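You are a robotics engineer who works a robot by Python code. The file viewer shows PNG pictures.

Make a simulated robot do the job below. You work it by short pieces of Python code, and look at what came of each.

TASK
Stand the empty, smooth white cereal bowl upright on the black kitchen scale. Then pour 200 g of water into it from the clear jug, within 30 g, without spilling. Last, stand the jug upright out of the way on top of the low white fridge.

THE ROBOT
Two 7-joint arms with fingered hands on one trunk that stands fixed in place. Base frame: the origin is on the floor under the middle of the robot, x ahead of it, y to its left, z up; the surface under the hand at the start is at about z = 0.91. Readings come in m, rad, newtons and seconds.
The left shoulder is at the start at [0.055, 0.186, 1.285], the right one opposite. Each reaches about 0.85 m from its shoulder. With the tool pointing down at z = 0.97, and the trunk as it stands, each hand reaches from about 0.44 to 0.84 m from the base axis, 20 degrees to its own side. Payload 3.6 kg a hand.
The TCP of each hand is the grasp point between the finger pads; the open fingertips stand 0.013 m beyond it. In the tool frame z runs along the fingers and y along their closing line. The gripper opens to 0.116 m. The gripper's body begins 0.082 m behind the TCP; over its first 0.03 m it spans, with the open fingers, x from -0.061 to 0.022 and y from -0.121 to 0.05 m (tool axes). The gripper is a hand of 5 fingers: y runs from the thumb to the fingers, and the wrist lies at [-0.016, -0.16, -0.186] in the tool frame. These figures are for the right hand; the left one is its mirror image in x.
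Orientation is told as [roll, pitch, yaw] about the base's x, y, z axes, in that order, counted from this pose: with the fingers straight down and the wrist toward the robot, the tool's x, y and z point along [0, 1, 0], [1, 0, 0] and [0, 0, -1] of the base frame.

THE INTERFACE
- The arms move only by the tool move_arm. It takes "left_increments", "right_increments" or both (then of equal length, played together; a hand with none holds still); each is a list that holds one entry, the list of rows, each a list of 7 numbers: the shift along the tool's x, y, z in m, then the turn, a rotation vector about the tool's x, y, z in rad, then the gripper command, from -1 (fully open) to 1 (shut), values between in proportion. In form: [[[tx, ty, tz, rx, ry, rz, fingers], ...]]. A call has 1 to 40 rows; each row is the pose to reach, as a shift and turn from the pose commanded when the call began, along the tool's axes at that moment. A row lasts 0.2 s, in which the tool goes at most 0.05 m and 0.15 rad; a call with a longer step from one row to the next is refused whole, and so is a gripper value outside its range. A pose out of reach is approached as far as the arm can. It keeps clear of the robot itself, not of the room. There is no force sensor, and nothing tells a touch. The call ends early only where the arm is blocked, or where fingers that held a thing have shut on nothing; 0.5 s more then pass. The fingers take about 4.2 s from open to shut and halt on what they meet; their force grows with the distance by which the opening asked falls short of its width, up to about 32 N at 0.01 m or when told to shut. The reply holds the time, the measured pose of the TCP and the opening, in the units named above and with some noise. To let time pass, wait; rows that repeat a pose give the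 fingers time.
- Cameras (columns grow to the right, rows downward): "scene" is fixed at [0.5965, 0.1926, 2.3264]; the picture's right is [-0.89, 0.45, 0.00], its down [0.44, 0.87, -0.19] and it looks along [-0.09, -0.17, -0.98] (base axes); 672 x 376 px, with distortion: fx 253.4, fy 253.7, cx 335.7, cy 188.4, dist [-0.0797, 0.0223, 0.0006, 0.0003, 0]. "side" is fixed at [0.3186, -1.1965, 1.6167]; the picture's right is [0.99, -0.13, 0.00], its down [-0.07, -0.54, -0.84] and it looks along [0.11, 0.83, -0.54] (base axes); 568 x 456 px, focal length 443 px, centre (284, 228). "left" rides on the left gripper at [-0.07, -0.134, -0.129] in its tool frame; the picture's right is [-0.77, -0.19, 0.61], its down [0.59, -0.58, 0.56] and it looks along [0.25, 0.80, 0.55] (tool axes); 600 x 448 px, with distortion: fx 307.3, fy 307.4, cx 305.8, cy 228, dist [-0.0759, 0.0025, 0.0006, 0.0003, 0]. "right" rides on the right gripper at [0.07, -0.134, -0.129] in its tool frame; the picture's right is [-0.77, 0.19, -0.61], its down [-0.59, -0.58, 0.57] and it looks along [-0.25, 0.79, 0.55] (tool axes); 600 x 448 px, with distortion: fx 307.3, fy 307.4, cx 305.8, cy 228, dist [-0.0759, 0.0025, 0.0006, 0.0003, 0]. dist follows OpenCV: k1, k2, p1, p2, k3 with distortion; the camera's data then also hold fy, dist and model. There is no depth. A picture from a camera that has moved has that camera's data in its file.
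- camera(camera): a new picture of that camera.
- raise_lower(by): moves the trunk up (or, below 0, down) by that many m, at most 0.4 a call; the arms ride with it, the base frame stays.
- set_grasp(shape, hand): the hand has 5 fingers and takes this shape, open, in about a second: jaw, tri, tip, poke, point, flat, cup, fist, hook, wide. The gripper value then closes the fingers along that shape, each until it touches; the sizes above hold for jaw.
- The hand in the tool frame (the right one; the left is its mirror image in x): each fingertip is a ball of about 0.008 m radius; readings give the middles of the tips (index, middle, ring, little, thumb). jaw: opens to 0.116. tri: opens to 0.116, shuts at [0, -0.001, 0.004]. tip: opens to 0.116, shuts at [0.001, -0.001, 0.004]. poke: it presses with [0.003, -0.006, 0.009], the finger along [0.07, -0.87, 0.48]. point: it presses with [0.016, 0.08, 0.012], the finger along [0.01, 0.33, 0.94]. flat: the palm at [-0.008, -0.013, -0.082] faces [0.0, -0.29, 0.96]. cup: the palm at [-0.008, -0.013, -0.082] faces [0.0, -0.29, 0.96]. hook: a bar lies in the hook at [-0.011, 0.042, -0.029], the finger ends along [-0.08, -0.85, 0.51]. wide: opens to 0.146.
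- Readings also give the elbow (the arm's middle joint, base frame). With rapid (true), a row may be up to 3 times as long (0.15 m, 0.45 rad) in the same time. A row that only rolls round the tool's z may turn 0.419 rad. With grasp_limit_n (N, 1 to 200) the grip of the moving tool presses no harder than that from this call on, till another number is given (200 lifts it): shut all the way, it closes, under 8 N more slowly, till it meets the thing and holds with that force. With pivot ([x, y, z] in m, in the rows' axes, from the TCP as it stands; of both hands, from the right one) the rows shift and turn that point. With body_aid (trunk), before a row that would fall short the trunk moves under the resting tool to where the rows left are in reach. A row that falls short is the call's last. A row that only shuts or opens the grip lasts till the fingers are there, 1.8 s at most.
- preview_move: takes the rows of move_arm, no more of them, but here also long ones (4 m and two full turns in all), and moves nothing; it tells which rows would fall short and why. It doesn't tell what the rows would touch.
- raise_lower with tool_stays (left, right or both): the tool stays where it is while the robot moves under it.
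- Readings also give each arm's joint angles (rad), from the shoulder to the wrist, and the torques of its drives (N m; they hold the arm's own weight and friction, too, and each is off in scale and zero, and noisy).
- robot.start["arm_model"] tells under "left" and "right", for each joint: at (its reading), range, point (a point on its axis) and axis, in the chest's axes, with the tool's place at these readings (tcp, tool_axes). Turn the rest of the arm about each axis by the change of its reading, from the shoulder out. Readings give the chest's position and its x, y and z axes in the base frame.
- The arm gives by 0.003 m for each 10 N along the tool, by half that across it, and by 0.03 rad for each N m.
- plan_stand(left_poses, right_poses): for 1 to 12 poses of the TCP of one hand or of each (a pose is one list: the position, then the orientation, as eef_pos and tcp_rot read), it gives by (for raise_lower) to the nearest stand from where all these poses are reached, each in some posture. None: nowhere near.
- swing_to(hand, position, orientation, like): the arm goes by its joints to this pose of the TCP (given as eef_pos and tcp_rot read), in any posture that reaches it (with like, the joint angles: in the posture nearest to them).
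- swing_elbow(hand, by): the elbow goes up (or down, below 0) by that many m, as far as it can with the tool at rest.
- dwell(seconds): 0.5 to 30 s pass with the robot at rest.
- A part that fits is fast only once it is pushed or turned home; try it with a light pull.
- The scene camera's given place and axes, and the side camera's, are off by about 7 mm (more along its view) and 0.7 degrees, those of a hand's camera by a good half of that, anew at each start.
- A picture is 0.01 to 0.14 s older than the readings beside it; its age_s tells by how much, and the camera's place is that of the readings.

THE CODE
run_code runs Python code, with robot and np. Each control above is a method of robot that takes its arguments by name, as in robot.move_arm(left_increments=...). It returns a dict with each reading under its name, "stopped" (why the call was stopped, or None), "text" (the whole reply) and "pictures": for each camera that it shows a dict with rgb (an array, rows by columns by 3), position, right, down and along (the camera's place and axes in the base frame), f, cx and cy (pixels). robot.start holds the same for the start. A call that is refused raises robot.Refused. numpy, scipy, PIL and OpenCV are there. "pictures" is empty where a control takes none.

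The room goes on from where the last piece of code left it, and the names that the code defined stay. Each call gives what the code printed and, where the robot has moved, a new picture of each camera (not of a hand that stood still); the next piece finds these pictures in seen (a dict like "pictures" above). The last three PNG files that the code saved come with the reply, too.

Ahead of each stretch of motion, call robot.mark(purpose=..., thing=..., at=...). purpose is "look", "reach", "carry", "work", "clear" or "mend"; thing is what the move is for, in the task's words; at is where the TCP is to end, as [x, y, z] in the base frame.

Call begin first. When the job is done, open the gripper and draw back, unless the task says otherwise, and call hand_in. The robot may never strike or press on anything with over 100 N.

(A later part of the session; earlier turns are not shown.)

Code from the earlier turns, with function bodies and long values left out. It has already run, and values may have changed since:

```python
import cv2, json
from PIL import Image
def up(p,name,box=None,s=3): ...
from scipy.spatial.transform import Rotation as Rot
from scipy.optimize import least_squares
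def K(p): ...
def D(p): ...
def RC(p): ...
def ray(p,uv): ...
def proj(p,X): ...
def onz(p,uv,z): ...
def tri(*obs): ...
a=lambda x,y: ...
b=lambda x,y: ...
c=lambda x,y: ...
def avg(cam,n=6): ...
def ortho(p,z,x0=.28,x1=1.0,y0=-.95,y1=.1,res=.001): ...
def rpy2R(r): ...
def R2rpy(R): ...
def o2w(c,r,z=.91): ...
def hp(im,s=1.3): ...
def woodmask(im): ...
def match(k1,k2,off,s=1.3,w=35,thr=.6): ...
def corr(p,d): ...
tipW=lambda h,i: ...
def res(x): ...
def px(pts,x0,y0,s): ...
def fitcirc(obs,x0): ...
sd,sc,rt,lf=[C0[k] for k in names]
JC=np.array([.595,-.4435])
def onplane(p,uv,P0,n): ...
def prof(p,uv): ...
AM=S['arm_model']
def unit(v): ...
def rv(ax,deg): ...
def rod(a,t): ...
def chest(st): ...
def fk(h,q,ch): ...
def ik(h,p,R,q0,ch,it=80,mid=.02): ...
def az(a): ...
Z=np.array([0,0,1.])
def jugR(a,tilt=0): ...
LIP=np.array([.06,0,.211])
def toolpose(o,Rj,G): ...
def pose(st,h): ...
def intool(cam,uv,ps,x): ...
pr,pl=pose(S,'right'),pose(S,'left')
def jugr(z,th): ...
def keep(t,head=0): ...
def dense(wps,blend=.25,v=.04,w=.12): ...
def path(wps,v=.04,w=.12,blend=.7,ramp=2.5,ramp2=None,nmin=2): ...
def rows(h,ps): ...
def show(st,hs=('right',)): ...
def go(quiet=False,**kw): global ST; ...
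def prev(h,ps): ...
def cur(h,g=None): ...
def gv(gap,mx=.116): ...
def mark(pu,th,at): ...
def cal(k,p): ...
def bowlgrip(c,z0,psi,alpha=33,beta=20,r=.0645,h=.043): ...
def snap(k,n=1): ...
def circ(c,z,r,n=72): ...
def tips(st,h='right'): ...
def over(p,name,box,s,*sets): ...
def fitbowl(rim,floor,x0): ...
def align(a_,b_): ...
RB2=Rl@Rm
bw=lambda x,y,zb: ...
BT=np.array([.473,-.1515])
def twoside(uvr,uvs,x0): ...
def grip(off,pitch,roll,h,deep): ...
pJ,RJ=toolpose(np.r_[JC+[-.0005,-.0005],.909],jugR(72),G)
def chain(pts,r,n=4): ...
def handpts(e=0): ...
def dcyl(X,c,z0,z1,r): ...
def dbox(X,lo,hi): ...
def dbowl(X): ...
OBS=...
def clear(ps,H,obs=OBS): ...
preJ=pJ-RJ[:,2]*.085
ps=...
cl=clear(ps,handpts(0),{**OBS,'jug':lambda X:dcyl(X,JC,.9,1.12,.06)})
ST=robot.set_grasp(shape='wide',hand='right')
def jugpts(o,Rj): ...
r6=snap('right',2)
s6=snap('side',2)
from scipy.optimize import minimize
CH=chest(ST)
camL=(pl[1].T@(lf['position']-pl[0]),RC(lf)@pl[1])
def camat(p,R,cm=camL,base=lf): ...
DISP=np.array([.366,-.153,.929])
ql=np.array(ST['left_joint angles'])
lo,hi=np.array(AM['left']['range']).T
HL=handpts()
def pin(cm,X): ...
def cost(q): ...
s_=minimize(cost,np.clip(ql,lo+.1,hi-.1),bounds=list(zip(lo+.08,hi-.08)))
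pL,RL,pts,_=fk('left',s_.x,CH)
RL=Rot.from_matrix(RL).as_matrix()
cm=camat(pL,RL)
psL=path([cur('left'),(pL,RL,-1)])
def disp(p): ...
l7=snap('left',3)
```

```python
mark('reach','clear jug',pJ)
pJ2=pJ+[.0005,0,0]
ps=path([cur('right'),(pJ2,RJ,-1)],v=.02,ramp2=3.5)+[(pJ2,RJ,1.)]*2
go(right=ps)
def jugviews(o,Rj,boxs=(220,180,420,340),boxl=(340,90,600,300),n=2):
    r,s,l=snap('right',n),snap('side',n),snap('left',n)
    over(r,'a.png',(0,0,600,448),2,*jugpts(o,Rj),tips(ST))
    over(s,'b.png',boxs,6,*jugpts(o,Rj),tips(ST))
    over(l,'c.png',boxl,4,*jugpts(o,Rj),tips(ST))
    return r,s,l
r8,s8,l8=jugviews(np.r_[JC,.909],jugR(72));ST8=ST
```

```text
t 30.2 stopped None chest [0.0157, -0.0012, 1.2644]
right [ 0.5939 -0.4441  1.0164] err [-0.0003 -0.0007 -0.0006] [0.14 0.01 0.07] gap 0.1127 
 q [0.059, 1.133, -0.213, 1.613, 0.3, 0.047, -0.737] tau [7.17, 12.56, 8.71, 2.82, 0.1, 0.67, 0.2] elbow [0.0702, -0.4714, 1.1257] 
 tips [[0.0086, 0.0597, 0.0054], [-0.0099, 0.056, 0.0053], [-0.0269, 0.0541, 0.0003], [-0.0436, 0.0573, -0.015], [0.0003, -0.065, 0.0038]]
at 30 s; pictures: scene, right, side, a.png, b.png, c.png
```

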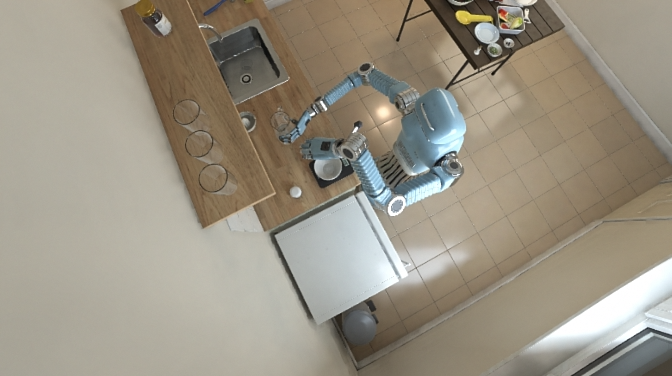

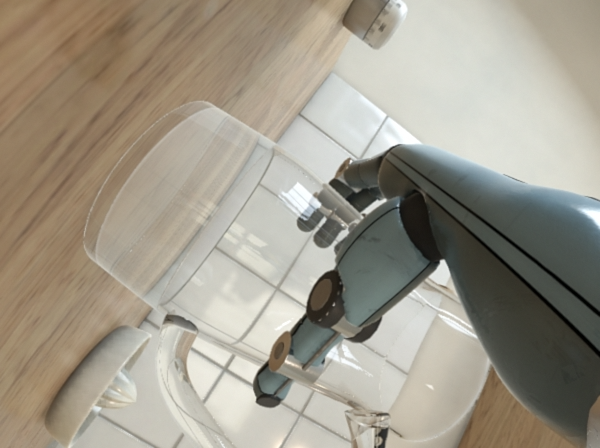

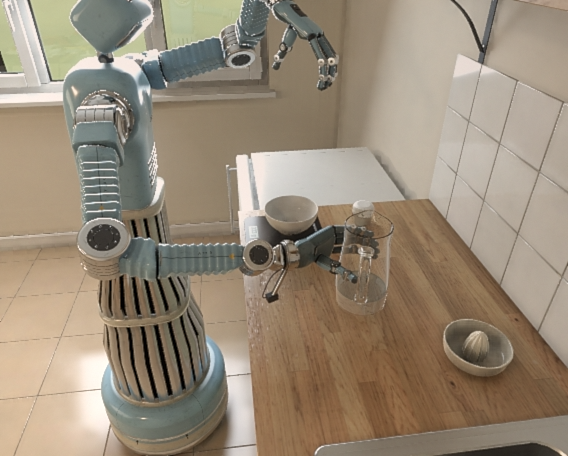

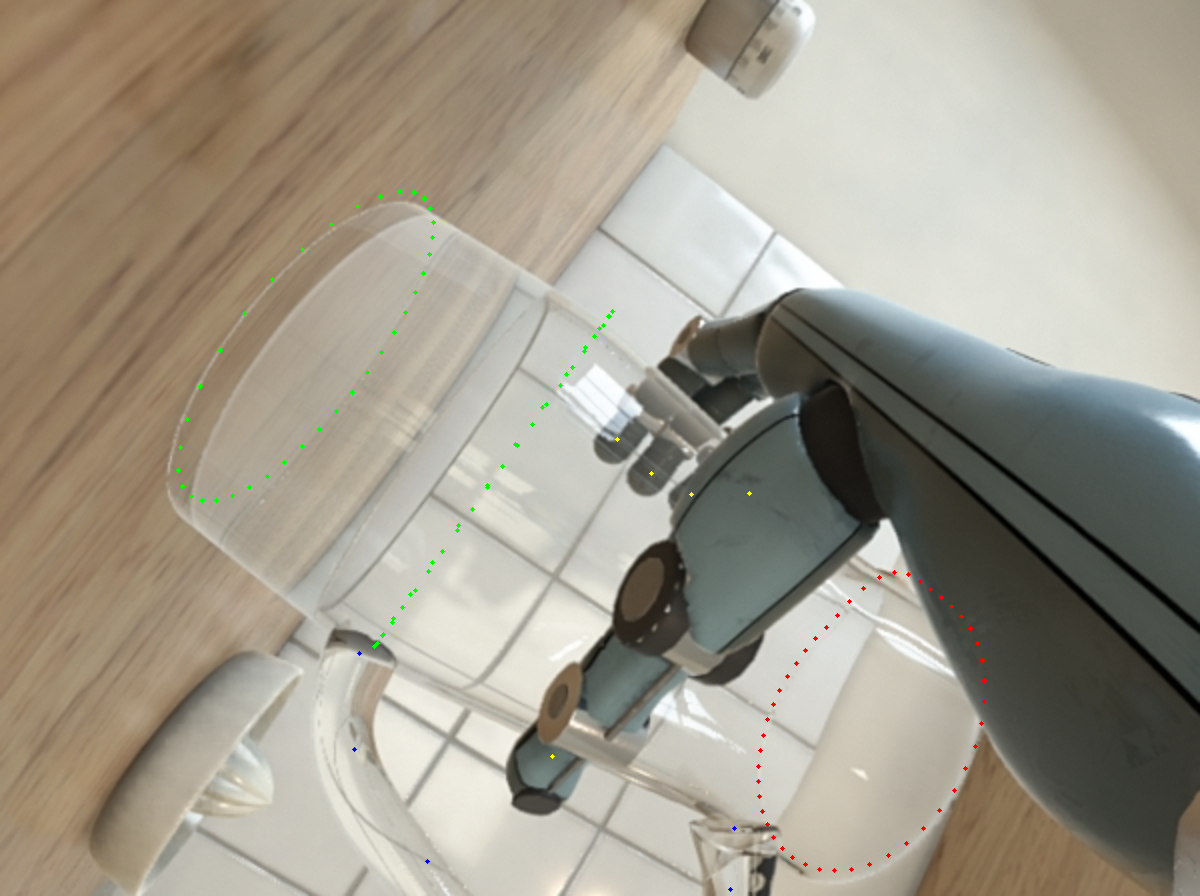

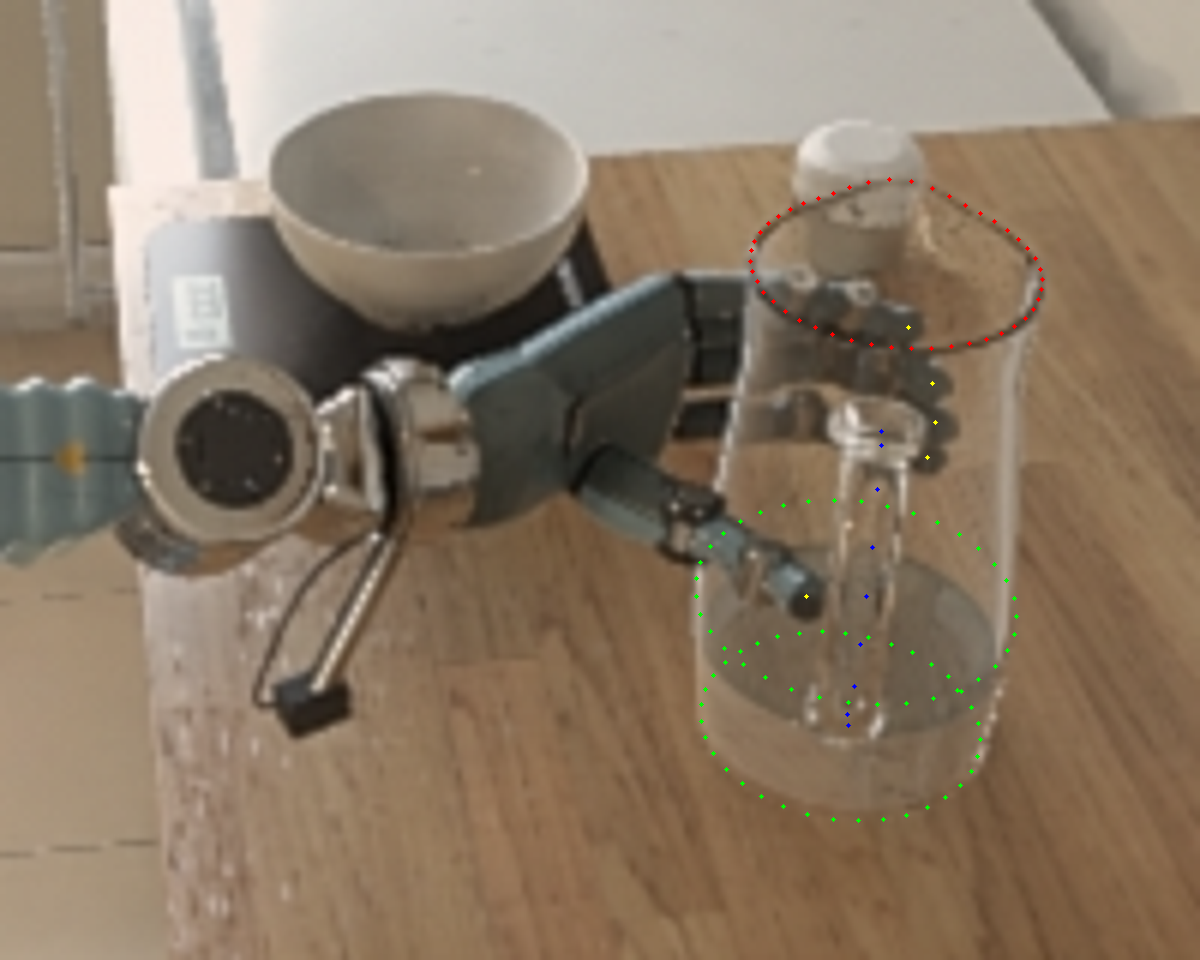

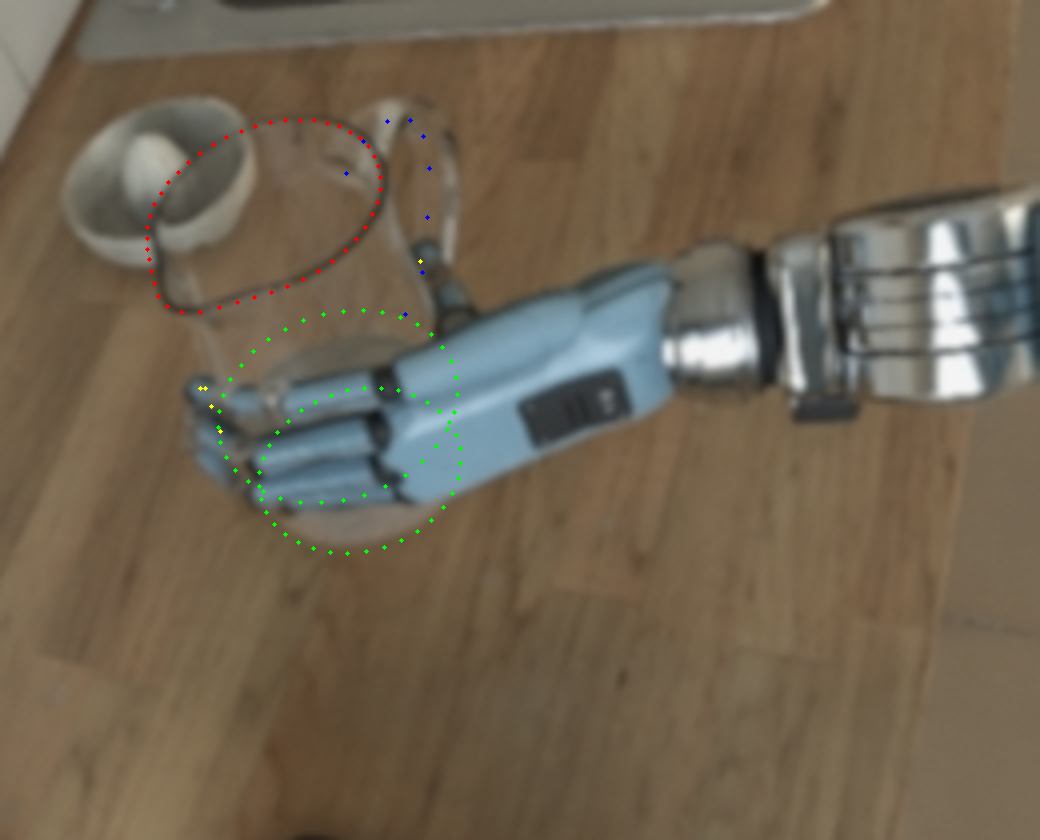

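```python
pm,Rm=pose(ST8,'right');oJ=np.r_[JC+[-.0005,-.001],.909]
G=(jugR(72).T@(pm-oJ),jugR(72).T@Rm)
def jugpose(p,R,G_=None):
    G_=G_ or G;Rj=R@G_[1].T;return p-Rj@G_[0],Rj
PA=108
Rj=jugR(PA,68);mark('carry','clear jug',toolpose(np.r_[BT,1.035]-.035*az(PA)-Rj@LIP,Rj,G)[0])
go(right=path([cur('right'),(pJ2+Z*.027,RJ,1)],v=.009,ramp=2))
r9,s9,l9=jugviews(*jugpose(*pose(ST,'right')));ST9=ST
```

```text
t 32.4 stopped None chest [0.0155, -0.0012, 1.2654]
right [ 0.5936 -0.4434  1.0448] err [-0.0006 -0.      0.0008] [ 0.21  0.1  -0.12] gap 0.1113 
 q [0.045, 1.194, -0.18, 1.684, 0.325, -0.007, -0.7] tau [13.16, 14.58, 14.63, 5.34, -0.45, 2.86, -0.2] elbow [0.0646, -0.4804, 1.1454] 
 tips [[0.0086, 0.0595, 0.0057], [-0.0095, 0.0554, 0.0051], [-0.0273, 0.0521, 0.0007], [-0.0436, 0.0573, -0.015], [0.0014, -0.0664, 0.004]]
at 32 s; pictures: scene, right, side, a.png, b.png, c.png
```

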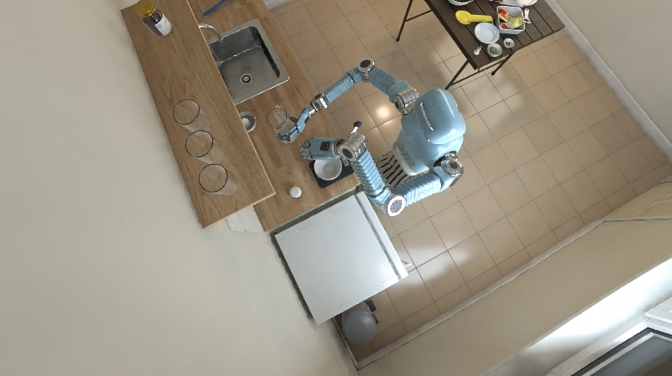

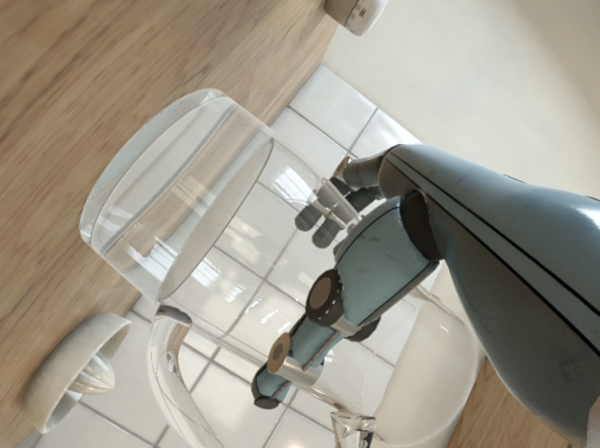

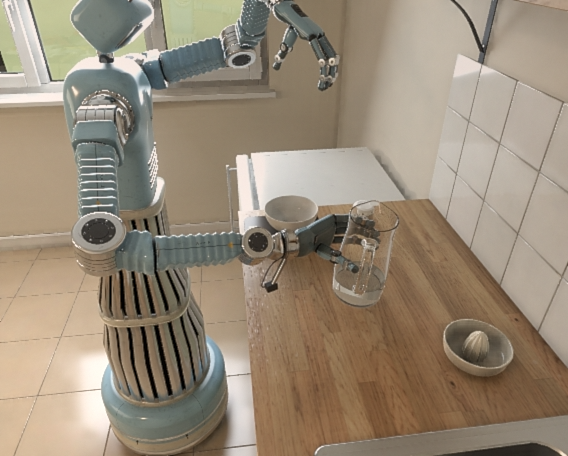

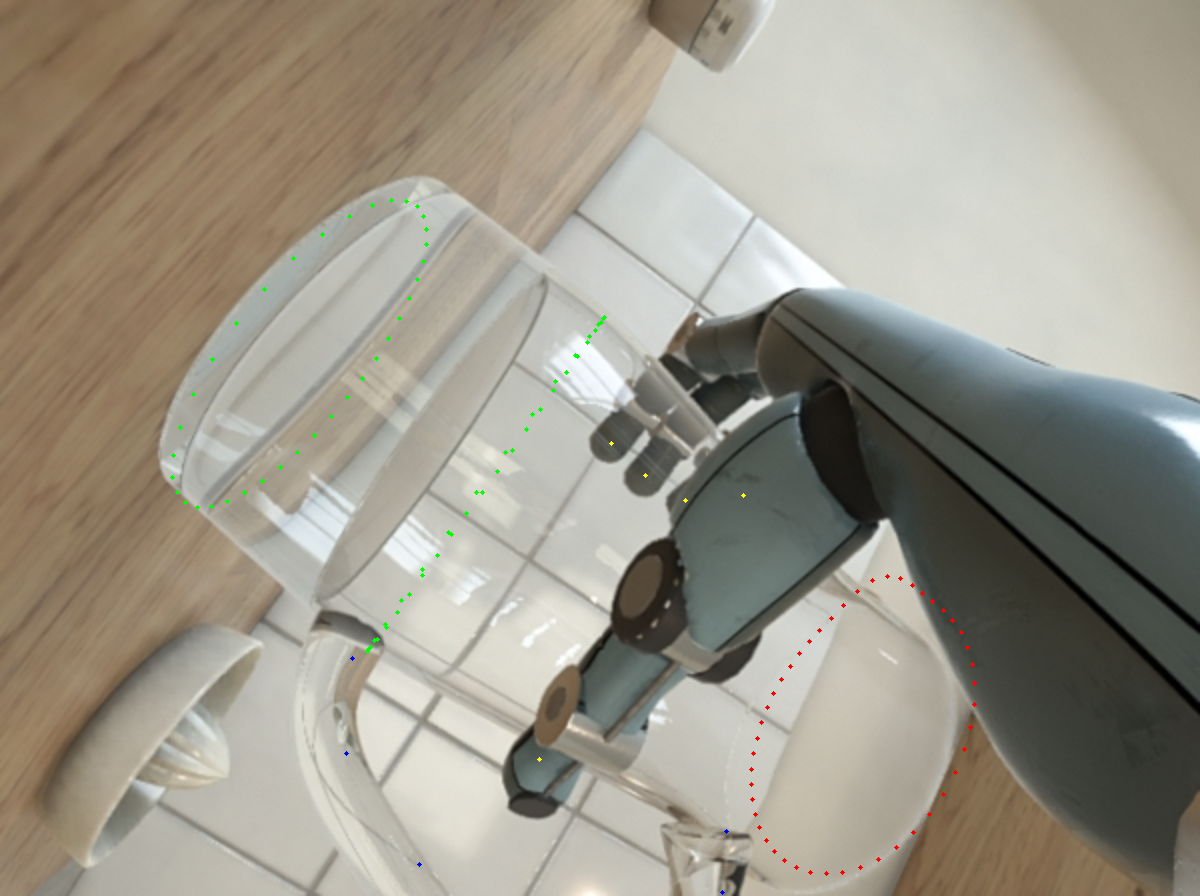

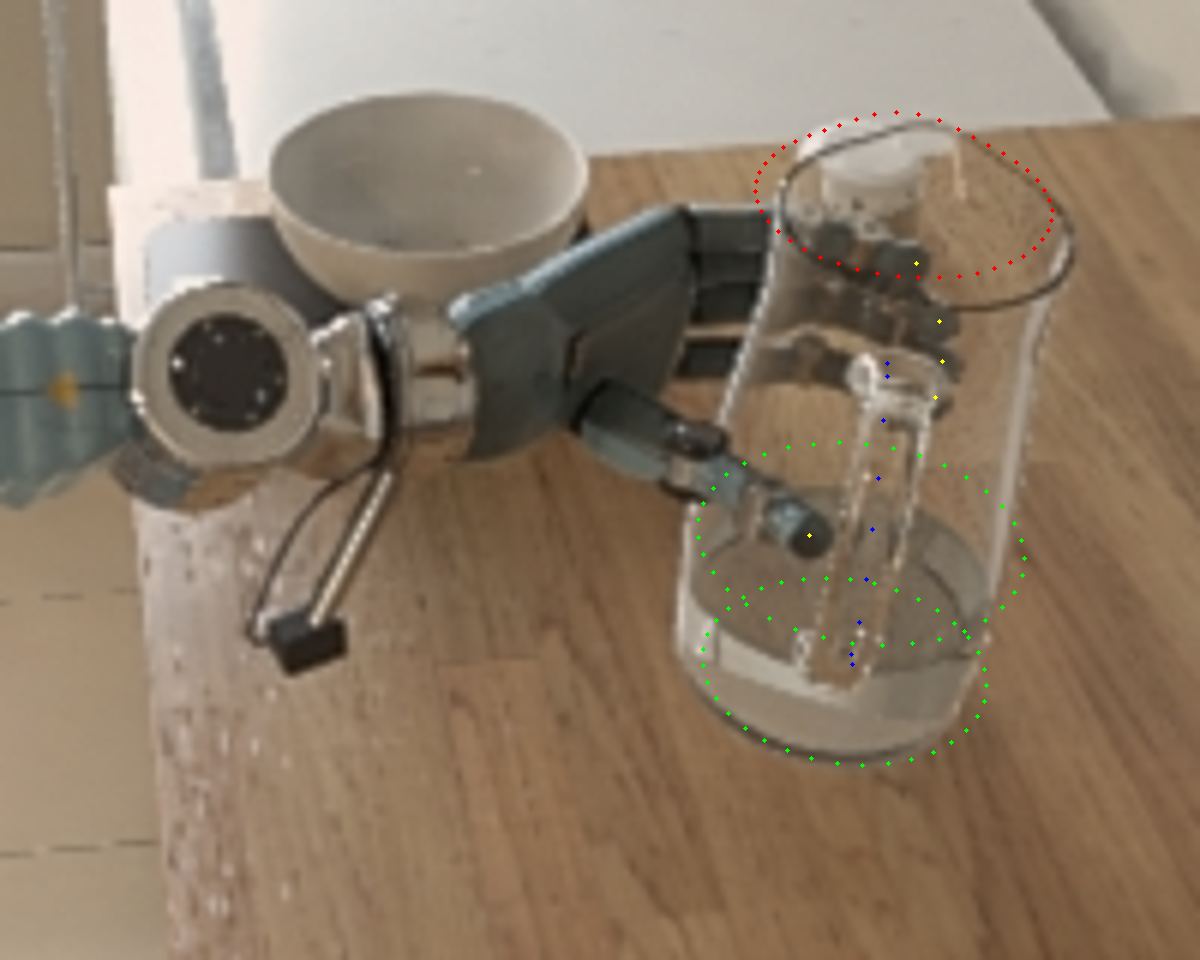

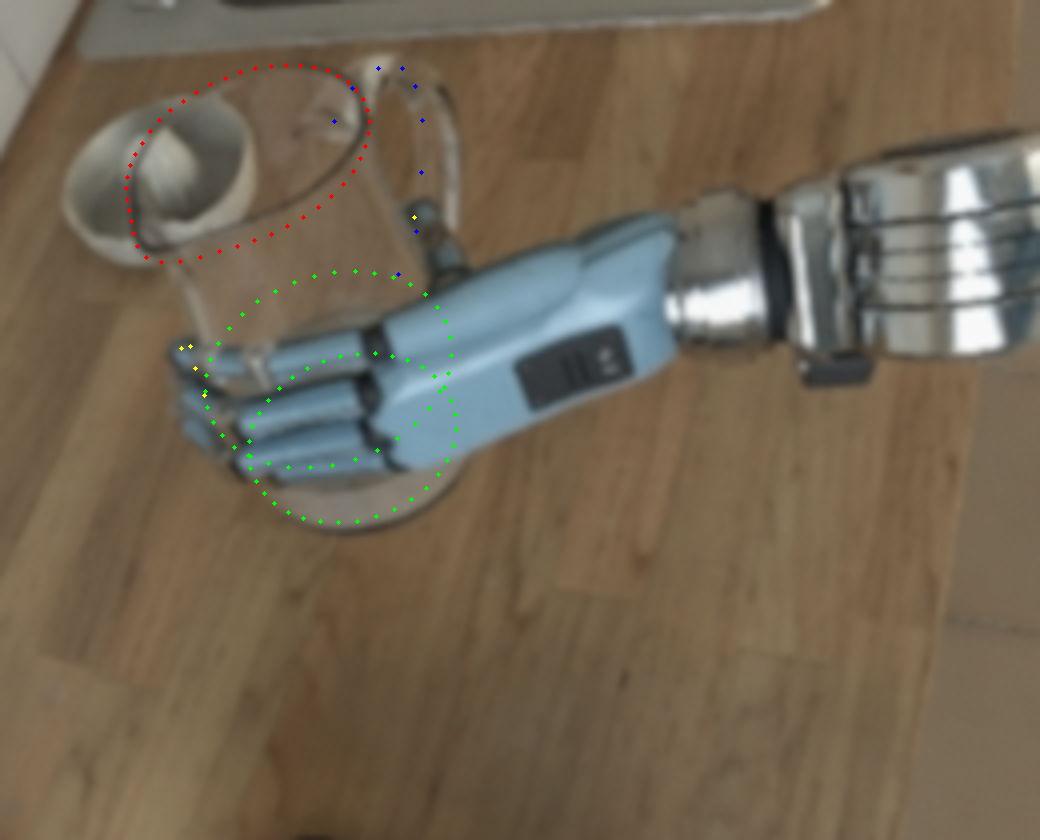

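```python
ST=robot.dwell(seconds=3);show(ST)
r10,s10,l10=snap('right',2),snap('side',2),snap('left',2);ST10=ST
def diff(p,q,name,s=2):
    g1,g2=[cv2.cvtColor(x['rgb'],cv2.COLOR_RGB2GRAY) for x in(p,q)]
    Image.fromarray(np.dstack([g1,g2,g2])).resize((600*s,448*s),Image.BICUBIC).save(name)
diff(r9,r10,'a.png')
up(s10,'b.png',(320,190,410,315),9);up(l10,'c.png',(355,90,475,235),8)
```

```text
t 35.4 stopped None chest [0.0155, -0.0013, 1.2653]
right [ 0.5932 -0.4437  1.0448] err [-0.001  -0.0003  0.0008] [ 0.04  0.16 -0.05] gap 0.1114 
 q [0.047, 1.197, -0.185, 1.681, 0.325, -0.009, -0.7] tau [13.67, 15.53, 14.7, 5.23, -0.41, 2.87, -0.16] elbow [0.0694, -0.4828, 1.1459] 
 tips [[0.0107, 0.0571, 0.0056], [-0.0104, 0.054, 0.0049], [-0.027, 0.0511, 0.0017], [-0.0436, 0.0573, -0.015], [0.0007, -0.0688, 0.0041]]
at 35 s; pictures: scene, side, a.png, b.png, c.png
```

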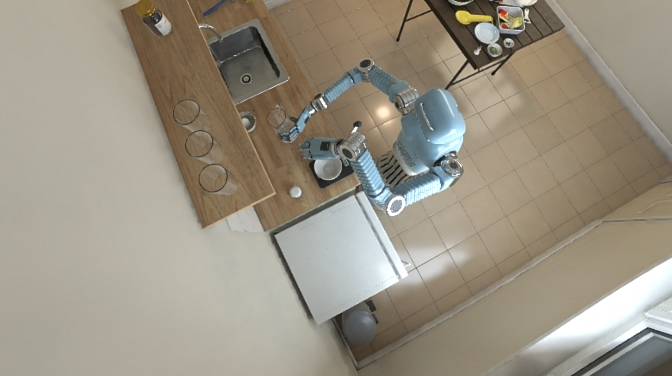

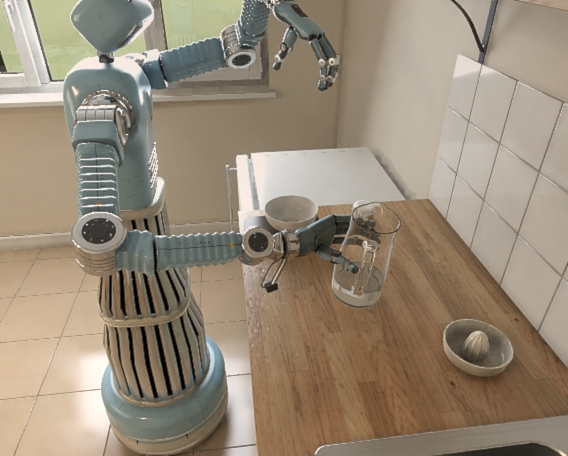

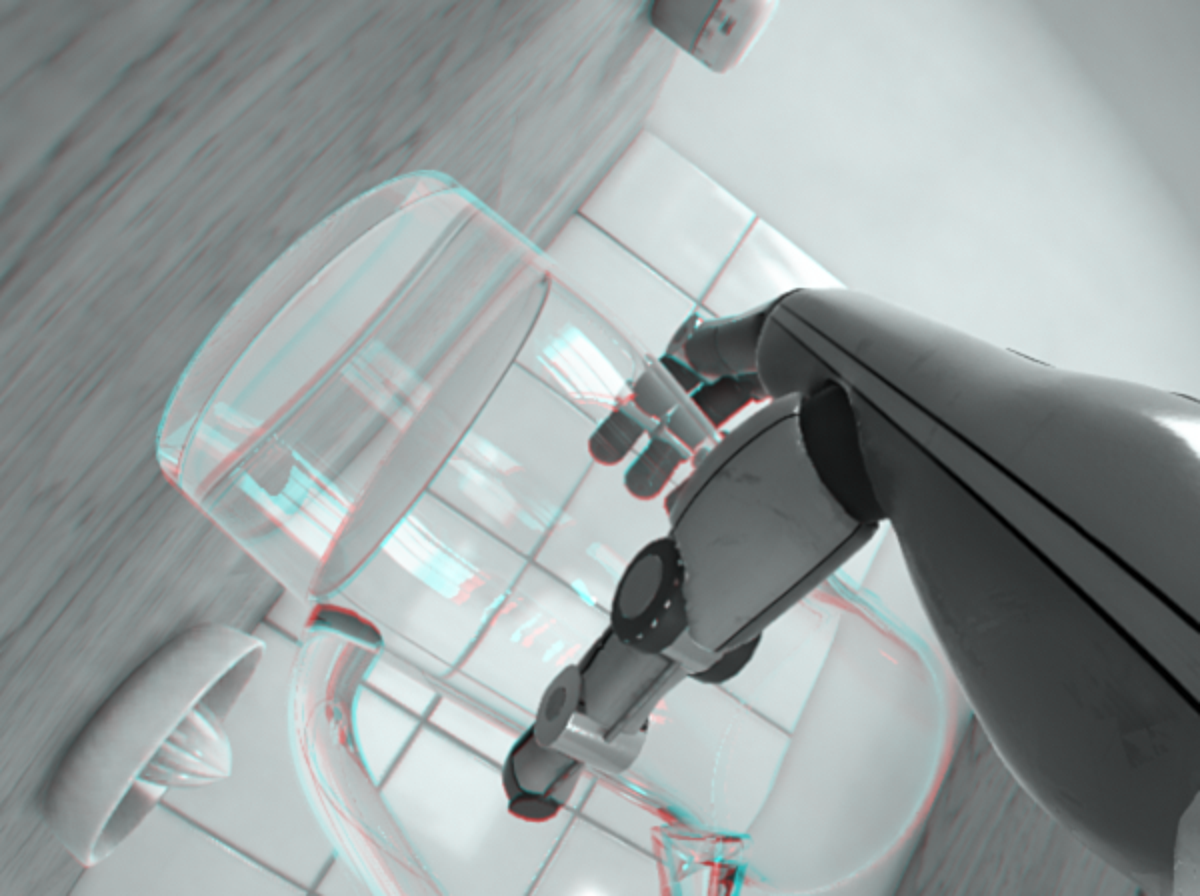

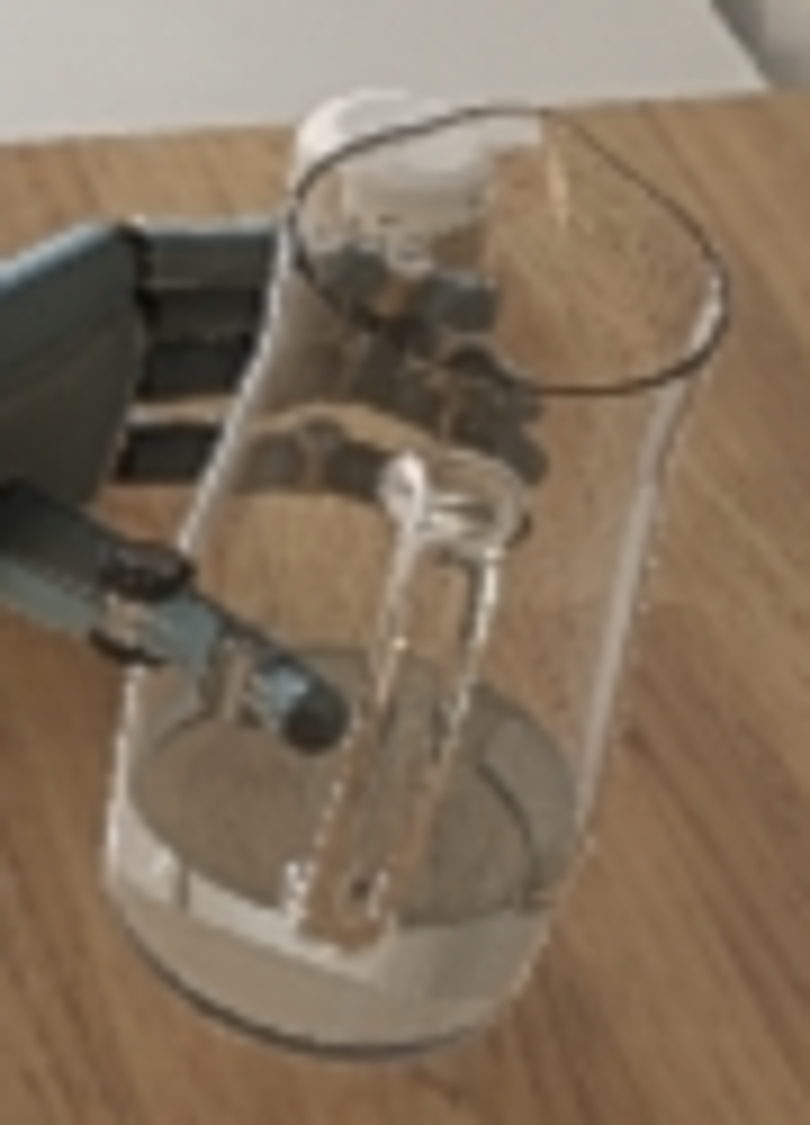

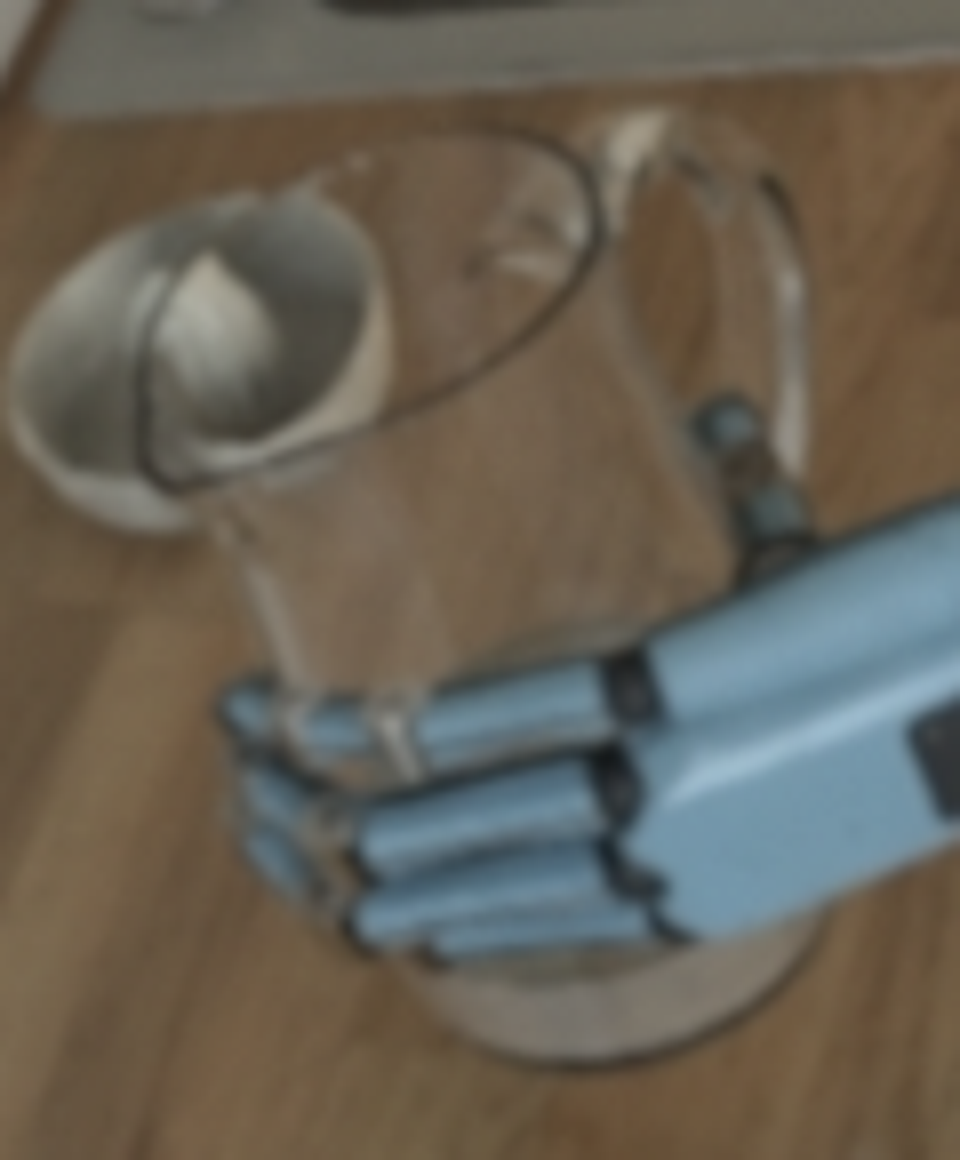

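```python
TH=np.linspace(-np.pi,np.pi,361)
RIM=np.c_[(jugr(.211,TH)-.0005)*np.cos(TH),(jugr(.211,TH)-.0005)*np.sin(TH),0*TH+.211]
ZZ=np.linspace(.002,.2,100);RR=np.interp(ZZ,[0,.004,.012,.035,.063,.09,.127,.16,.183,.211],[.051,.0545,.0555,.058,.06,.0582,.0537,.0497,.0489,.05])
def fitjug(o,Rj,rim=(),sil=(),pts=(),prior=1):
    def f(x):
        R=Rot.from_rotvec(x[3:]).as_matrix()@Rj;oo=o+Rj[:,2]*.11+x[:3]-R[:,2]*.11;r=[]
        for p,uv,wt in rim:
            W=oo+RIM@R.T-p['position']
            for d in ray(p,uv):
                E=W-np.outer(W@d,d);i=np.argmin((E**2).sum(1));t=unit(E[(i+1)%360]-E[(i-1)%360]);r.append(wt*np.cross(t,E[i])@d)
        for p,uv,wt in sil:
            c0=R.T@(p['position']-oo)
            for d in ray(p,uv)@R:
                t=np.linspace(.05,1.3,2500);X=c0+t[:,None]*d;rr=np.hypot(X[:,0],X[:,1])-np.interp(X[:,2],ZZ,RR)+.003;dz=.003-X[:,2]
                r.append(wt*((np.hypot(np.maximum(rr,0),np.maximum(dz,0))+np.minimum(np.maximum(rr,dz),0)).min()-.003))
        for p,uv,X,wt in pts:
            W=oo+R@X-p['position'];d=ray(p,uv);r+=list(wt*(W-(W@d)*d))
        return np.r_[r,x[:3]*.02*prior,x[3:]*.002*prior]
    s=least_squares(f,np.zeros(6),diff_step=None,x_scale=[.001]*3+[.01]*3,jac='3-point');x=s.x
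    R=Rot.from_rotvec(x[3:]).as_matrix()@Rj
    return o+Rj[:,2]*.11+x[:3]-R[:,2]*.11,R,np.sqrt((s.fun**2).mean())
def rep(o,Rj,st,e=0):
    p,R=pose(st,'right');u=R.T@Rj[:,2];s=R.T@Rj[:,0]
    print('rms %.4f'%e,'mid in tool',R.T@(o+Rj[:,2]*.108-p),'axis lean y,z deg',np.degrees(np.arcsin(u[1:])).round(1),'spout off',np.degrees(np.arctan2(-s[2],s[1])).round(1),'| base',o,'tilt',np.degrees(np.arccos(Rj[2,2])).round(1),'lip',o+Rj@LIP)
o,Rj,e=fitjug(*jugpose(*pose(ST8,'right')),rim=[(s8,px([(752,265),(790,208),(900,181),(990,215),(1043,285),(990,340),(910,348),(810,325)],220,180,6),1),(l8,px([(310,119),(386,180),(330,255),(250,295),(185,309),(160,280),(155,220),(200,155)],340,90,4),.5)],
  sil=[(r8,px([(168,490),(185,410),(225,335),(290,260),(360,213),(405,202),(480,240),(555,287),(640,368),(185,525),(250,578),(315,625),(440,685),(680,803)],0,0,2),1)]);rep(o,Rj,ST8,e)
o,Rj,e=fitjug(*jugpose(*pose(ST9,'right')),rim=[(s9,px([(780,205),(820,152),(930,122),(1020,172),(1074,245),(1030,298),(970,309),(820,262)],220,180,6),1),(l9,px([(310,66),(366,115),(310,185),(230,228),(160,248),(134,222),(138,160)],340,90,4),.5)],
  sil=[(r9,px([(160,455),(180,390),(230,315),(300,243),(370,193),(420,177),(480,208),(550,260),(650,355),(185,505),(250,560),(310,610),(440,690),(660,808)],0,0,2),1)]);rep(o,Rj,ST9,e)
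o,Rj,e=fitjug(*jugpose(*pose(ST10,'right')),rim=[(s10,px([(292,220),(350,148),(440,122),(520,108),(600,148),(680,215),(730,300),(680,375),(590,391),(480,370),(330,290)],320,190,9),1),(l10,px([(480,130),(570,160),(598,215),(530,330),(400,415),(280,462),(185,488),(143,440),(160,310)],355,90,8),.5)],
  sil=[(r10,px([(157,450),(178,387),(228,312),(298,240),(370,189),(425,171),(482,205),(552,258),(650,355),(183,505),(247,561),(306,611),(437,693),(658,812)],0,0,2),1)]);rep(o,Rj,ST10,e)
J10=(o,Rj)
over(r10,'a.png',(0,0,600,448),2,*jugpts(o,Rj),tips(ST))
X=(tips(ST)-o)@Rj;print('tips in jug: r-wall',np.hypot(X[:,0],X[:,1])-np.interp(X[:,2],ZZ,RR),'az',np.degrees(np.arctan2(X[:,1],X[:,0])),'z',X[:,2])
```

```text
rms 0.0013 mid in tool [-0.0003 -0.0024  0.0014] axis lean y,z deg [-3.7 -6.2] spout off 18.5 | base [ 0.5923 -0.4488  0.9088] tilt 1.2 lip [ 0.6145 -0.3884  1.1185]
rms 0.0008 mid in tool [ 0.0027 -0.0032  0.0004] axis lean y,z deg [-4.8 -0.1] spout off 20.6 | base [ 0.5824 -0.4392  0.935 ] tilt 6.1 lip [ 0.6185 -0.3957  1.1469]
rms 0.0008 mid in tool [ 0.0039 -0.0039  0.0041] axis lean y,z deg [-4.5  1.2] spout off 18.5 | base [ 0.5819 -0.4416  0.9337] tilt 7.4 lip [ 0.6246 -0.4002  1.1448]
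tips in jug: r-wall [0.0029 0.004  0.0046 0.0169 0.0094] az [-20.15   -19.0821 -15.5549  -1.353  161.4224] z [0.0965 0.1178 0.1345 0.1502 0.1163]
at 35 s; pictures: a.png
```

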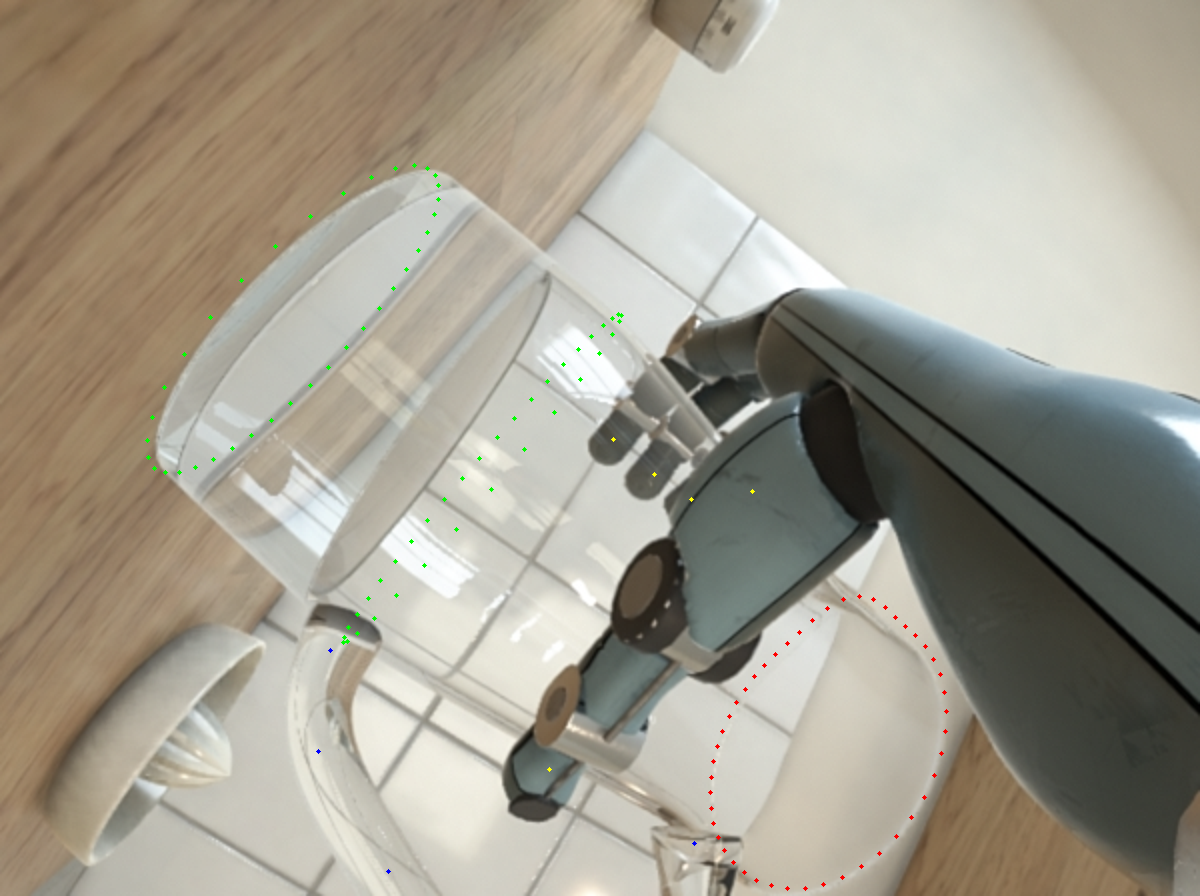

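```python
ST=robot.dwell(seconds=3);show(ST)
r11,s11,l11=snap('right',2),snap('side',2),snap('left',2);ST11=ST
diff(r10,r11,'a.png')
def shift(p,q,c_,w=12,m=8):
    g1,g2=[cv2.resize(cv2.cvtColor(x['rgb'],cv2.COLOR_RGB2GRAY),None,fx=4,fy=4,interpolation=cv2.INTER_CUBIC) for x in(p,q)]
    g2=cv2.copyMakeBorder(g2,4*m,4*m,4*m,4*m,cv2.BORDER_REPLICATE)
    x,y=int(c_[0]*4),int(c_[1]*4);w*=4;m*=4
    T=cv2.matchTemplate(g2[y-w:y+w+2*m,x-w:x+w+2*m],g1[y-w:y+w,x-w:x+w],cv2.TM_CCOEFF_NORMED);i,j=np.unravel_index(T.argmax(),T.shape)
    return float(j-m)/4,float(i-m)/4,round(float(T.max()),2)
for nm,c_ in [('handle low',(172,314)),('handle top',(352,424)),('base l',(88,232)),('base r',(215,95)),('thumb',(266,396)),('index',(306,222))]:
    print(nm,shift(r9,r10,c_),shift(r10,r11,c_))
```

```text
t 38.4 stopped None chest [0.0155, -0.0013, 1.2653]
right [ 0.5931 -0.4432  1.0453] err [-0.0011  0.0002  0.0013] [ 0.04  0.16 -0.05] gap 0.1121 
 q [0.047, 1.197, -0.183, 1.684, 0.325, -0.01, -0.7] tau [13.63, 15.1, 14.57, 5.05, -0.4, 2.88, -0.19] elbow [0.0676, -0.4813, 1.1479] 
 tips [[0.0089, 0.0581, 0.0064], [-0.0091, 0.055, 0.0058], [-0.027, 0.0511, 0.0017], [-0.0436, 0.0573, -0.015], [0.0007, -0.0688, 0.0041]]
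handle low (-1.75, -2.75, 0.97) (-0.25, 0.5, 1.0)
handle top (-5.0, 1.75, 0.87) (-0.25, -0.5, 0.98)
base l (-1.5, -5.25, 0.92) (-1.25, 0.5, 0.99)
base r (4.0, -3.0, 0.96) (-1.0, -0.25, 0.98)
thumb (0.0, 1.25, 0.98) (0.0, 0.0, 1.0)
index (-0.5, 1.5, 0.98) (-0.25, 0.25, 0.95)
at 38 s; pictures: scene, side, a.png
```

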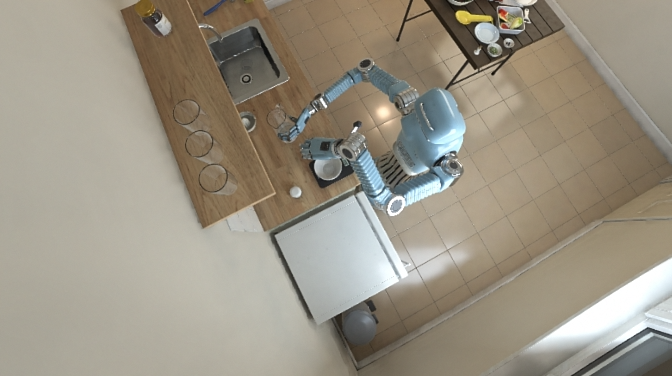

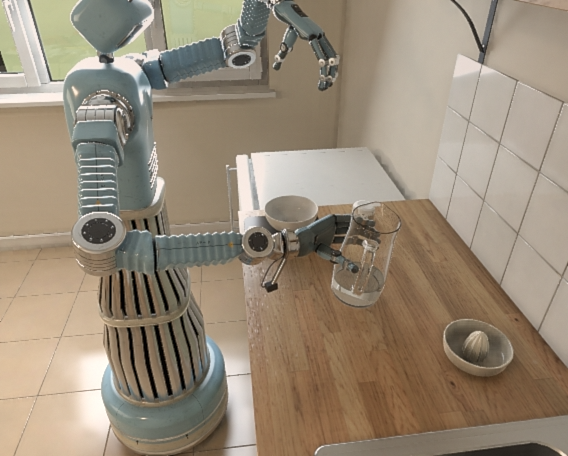

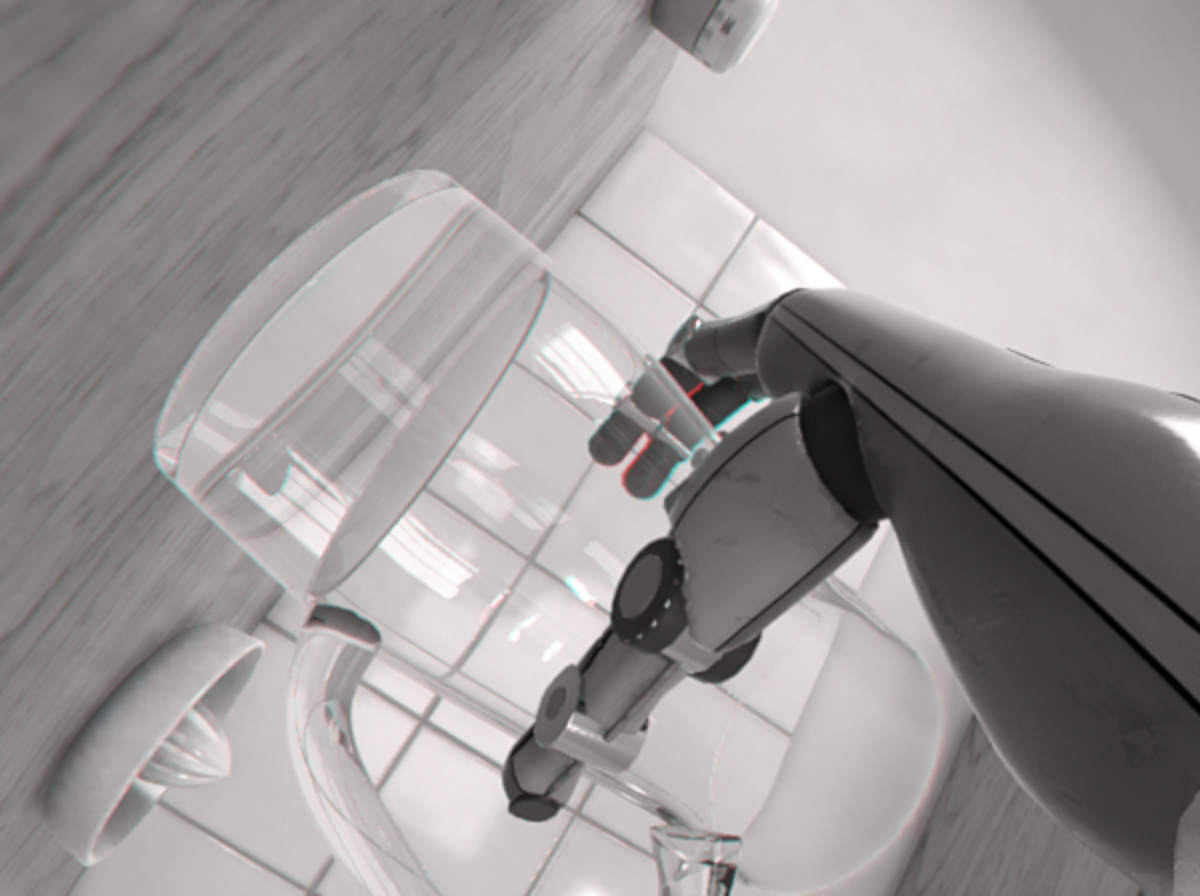

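```python
def setG(o,Rj,st): p,R=pose(st,'right');return (Rj.T@(p-o),Rj.T@R)
G=setG(*J10,ST10)
def heldpts():
    H=handpts(0).copy();f=(H[:,1]>.02);H[f,1]-=.008*(H[f,2]+.09)/.095
    Jp=np.vstack([np.c_[circ([0,0],z,np.interp(z,ZZ,RR)-.002,32),np.full(32,.002)] for z in np.linspace(.002,.209,16)]+[np.c_[RIM[::6],np.full(61,.001)],np.c_[jugpts(np.zeros(3),np.eye(3))[2],np.full(9,.012)]])
    Jp[:,:3]=(Jp[:,:3]-G[0])@G[1]
    return H,Jp
Hh,Jp=heldpts()
def pourpose(t,zl,back=.033,pa=None):
    pa=PA if pa is None else pa;Rj=jugR(pa,t);return (*toolpose(np.r_[BT,zl]-back*az(pa)-Rj@LIP,Rj,G),1.)
for t in(55,62,70,75,80,86):
    for zl in(1.02,1.03,1.04,1.05,1.06):
        c1=clear([pourpose(t,zl)],Hh);c2=clear([pourpose(t,zl)],Jp)
        print(t,zl,'hand',c1['bowl'][0],c1['scale'][0],'jug',c2['bowl'][0],c2['counter'][0])
```

```text
55 1.02 hand -0.004 0.017 jug 0.005 -0.003
55 1.03 hand -0.006 0.025 jug 0.013 0.007
55 1.04 hand -0.008 0.033 jug 0.02 0.017
55 1.05 hand -0.002 0.042 jug 0.027 0.027
55 1.06 hand 0.001 0.05 jug 0.035 0.037
62 1.02 hand -0.0 0.026 jug 0.01 0.019
62 1.03 hand -0.002 0.036 jug 0.019 0.029
62 1.04 hand -0.002 0.045 jug 0.027 0.039
62 1.05 hand 0.005 0.053 jug 0.035 0.049
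62 1.06 hand 0.01 0.062 jug 0.043 0.059
70 1.02 hand 0.003 0.036 jug 0.017 0.046
70 1.03 hand 0.002 0.046 jug 0.026 0.056
70 1.04 hand 0.006 0.055 jug 0.035 0.066
70 1.05 hand 0.014 0.065 jug 0.044 0.076
70 1.06 hand 0.02 0.075 jug 0.053 0.086
75 1.02 hand 0.005 0.043 jug 0.02 0.064
75 1.03 hand 0.006 0.052 jug 0.03 0.074
75 1.04 hand 0.011 0.062 jug 0.039 0.084
75 1.05 hand 0.019 0.072 jug 0.049 0.094
75 1.06 hand 0.026 0.081 jug 0.058 0.104
80 1.02 hand 0.007 0.05 jug 0.024 0.081
80 1.03 hand 0.01 0.059 jug 0.034 0.091
80 1.04 hand 0.016 0.069 jug 0.044 0.101
80 1.05 hand 0.024 0.078 jug 0.053 0.111
80 1.06 hand 0.032 0.088 jug 0.063 0.121
86 1.02 hand 0.01 0.058 jug 0.029 0.101
86 1.03 hand 0.015 0.067 jug 0.039 0.111
86 1.04 hand 0.022 0.077 jug 0.049 0.121
86 1.05 hand 0.031 0.086 jug 0.059 0.131
86 1.06 hand 0.04 0.096 jug 0.069 0.141
at 38 s; pictures: none, as the robot has not moved
```

```python
w1=(*toolpose(np.array([.568,-.405,.968]),jugR(92,28),G),1.)
ps=path([cur('right'),w1,pourpose(52,1.088,.055,105),pourpose(63,1.064,.038)],v=.02,w=.07,blend=2,ramp=4,ramp2=6)
print(len(ps),clear(ps,Hh),clear(ps,Jp))
print(np.array([np.r_[p,jugpose(p,R)[0]+jugpose(p,R)[1]@LIP] for p,R,_ in ps[::3]]))
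assert min(v[0] for v in clear(ps,np.r_[Hh,Jp]).values())>.012
txt=robot.preview_move(right_increments=rows('right',ps+[pourpose(75,1.04),pourpose(88,1.03)]))['text'];print(txt)
assert 'every row is in reach' in txt
mark('carry','clear jug',ps[-1][0])
go(right=ps)
BS,BL=(230,140,390,290),(340,170,600,440)
r12,s12,l12=jugviews(*jugpose(*pose(ST,'right')),BS,BL);ST12=ST
```

```text
25 {'bowl': (0.017, 24), 'counter': (0.064, 0), 'scale': (0.07, 24), 'timer': (0.174, 24), 'fridge': (0.315, 24)} {'bowl': (0.05, 24), 'counter': (0.018, 0), 'scale': (0.098, 24), 'timer': (0.18, 24), 'fridge': (0.31, 24)}
[[ 0.5941 -0.4429  1.0441  0.625  -0.3989  1.1441]
 [ 0.588  -0.4241  1.048   0.6143 -0.3677  1.1429]
 [ 0.5787 -0.3955  1.054   0.5962 -0.3219  1.1387]
 [ 0.5687 -0.3677  1.0598  0.5757 -0.2799  1.1315]
 [ 0.5545 -0.3449  1.0644  0.5502 -0.2462  1.1204]
 [ 0.5355 -0.3284  1.0672  0.5202 -0.2225  1.1051]
 [ 0.5204 -0.313   1.0686  0.495  -0.2038  1.0865]
 [ 0.517  -0.2994  1.0679  0.4854 -0.1904  1.0683]
 [ 0.5173 -0.2963  1.0676  0.4847 -0.1876  1.064 ]]
every row is in reach
right fingertips at the last pose, as now bent (base frame): [[0.538, -0.283, 1.028], [0.531, -0.266, 1.031], [0.52, -0.251, 1.032], [0.502, -0.239, 1.02], [0.493, -0.282, 1.147]]
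t 44.3 stopped None chest [0.0153, -0.001, 1.2654]
right [ 0.5168 -0.2953  1.0684] err [-0.0005  0.001   0.0008] [ 0.1   0.04 -0.33] gap 0.1134 
 q [0.227, 1.714, -0.642, 2.128, -0.133, -0.068, -1.089] tau [12.25, 13.05, 13.02, 0.78, -0.95, -0.57, -0.49] elbow [0.077, -0.5006, 1.2963] 
 tips [[0.0081, 0.0596, 0.0047], [-0.01, 0.0542, 0.0064], [-0.0272, 0.0508, 0.0015], [-0.0436, 0.0573, -0.015], [-0.0004, -0.0672, 0.0039]]
at 44 s; pictures: scene, right, side, a.png, b.png, c.png
```

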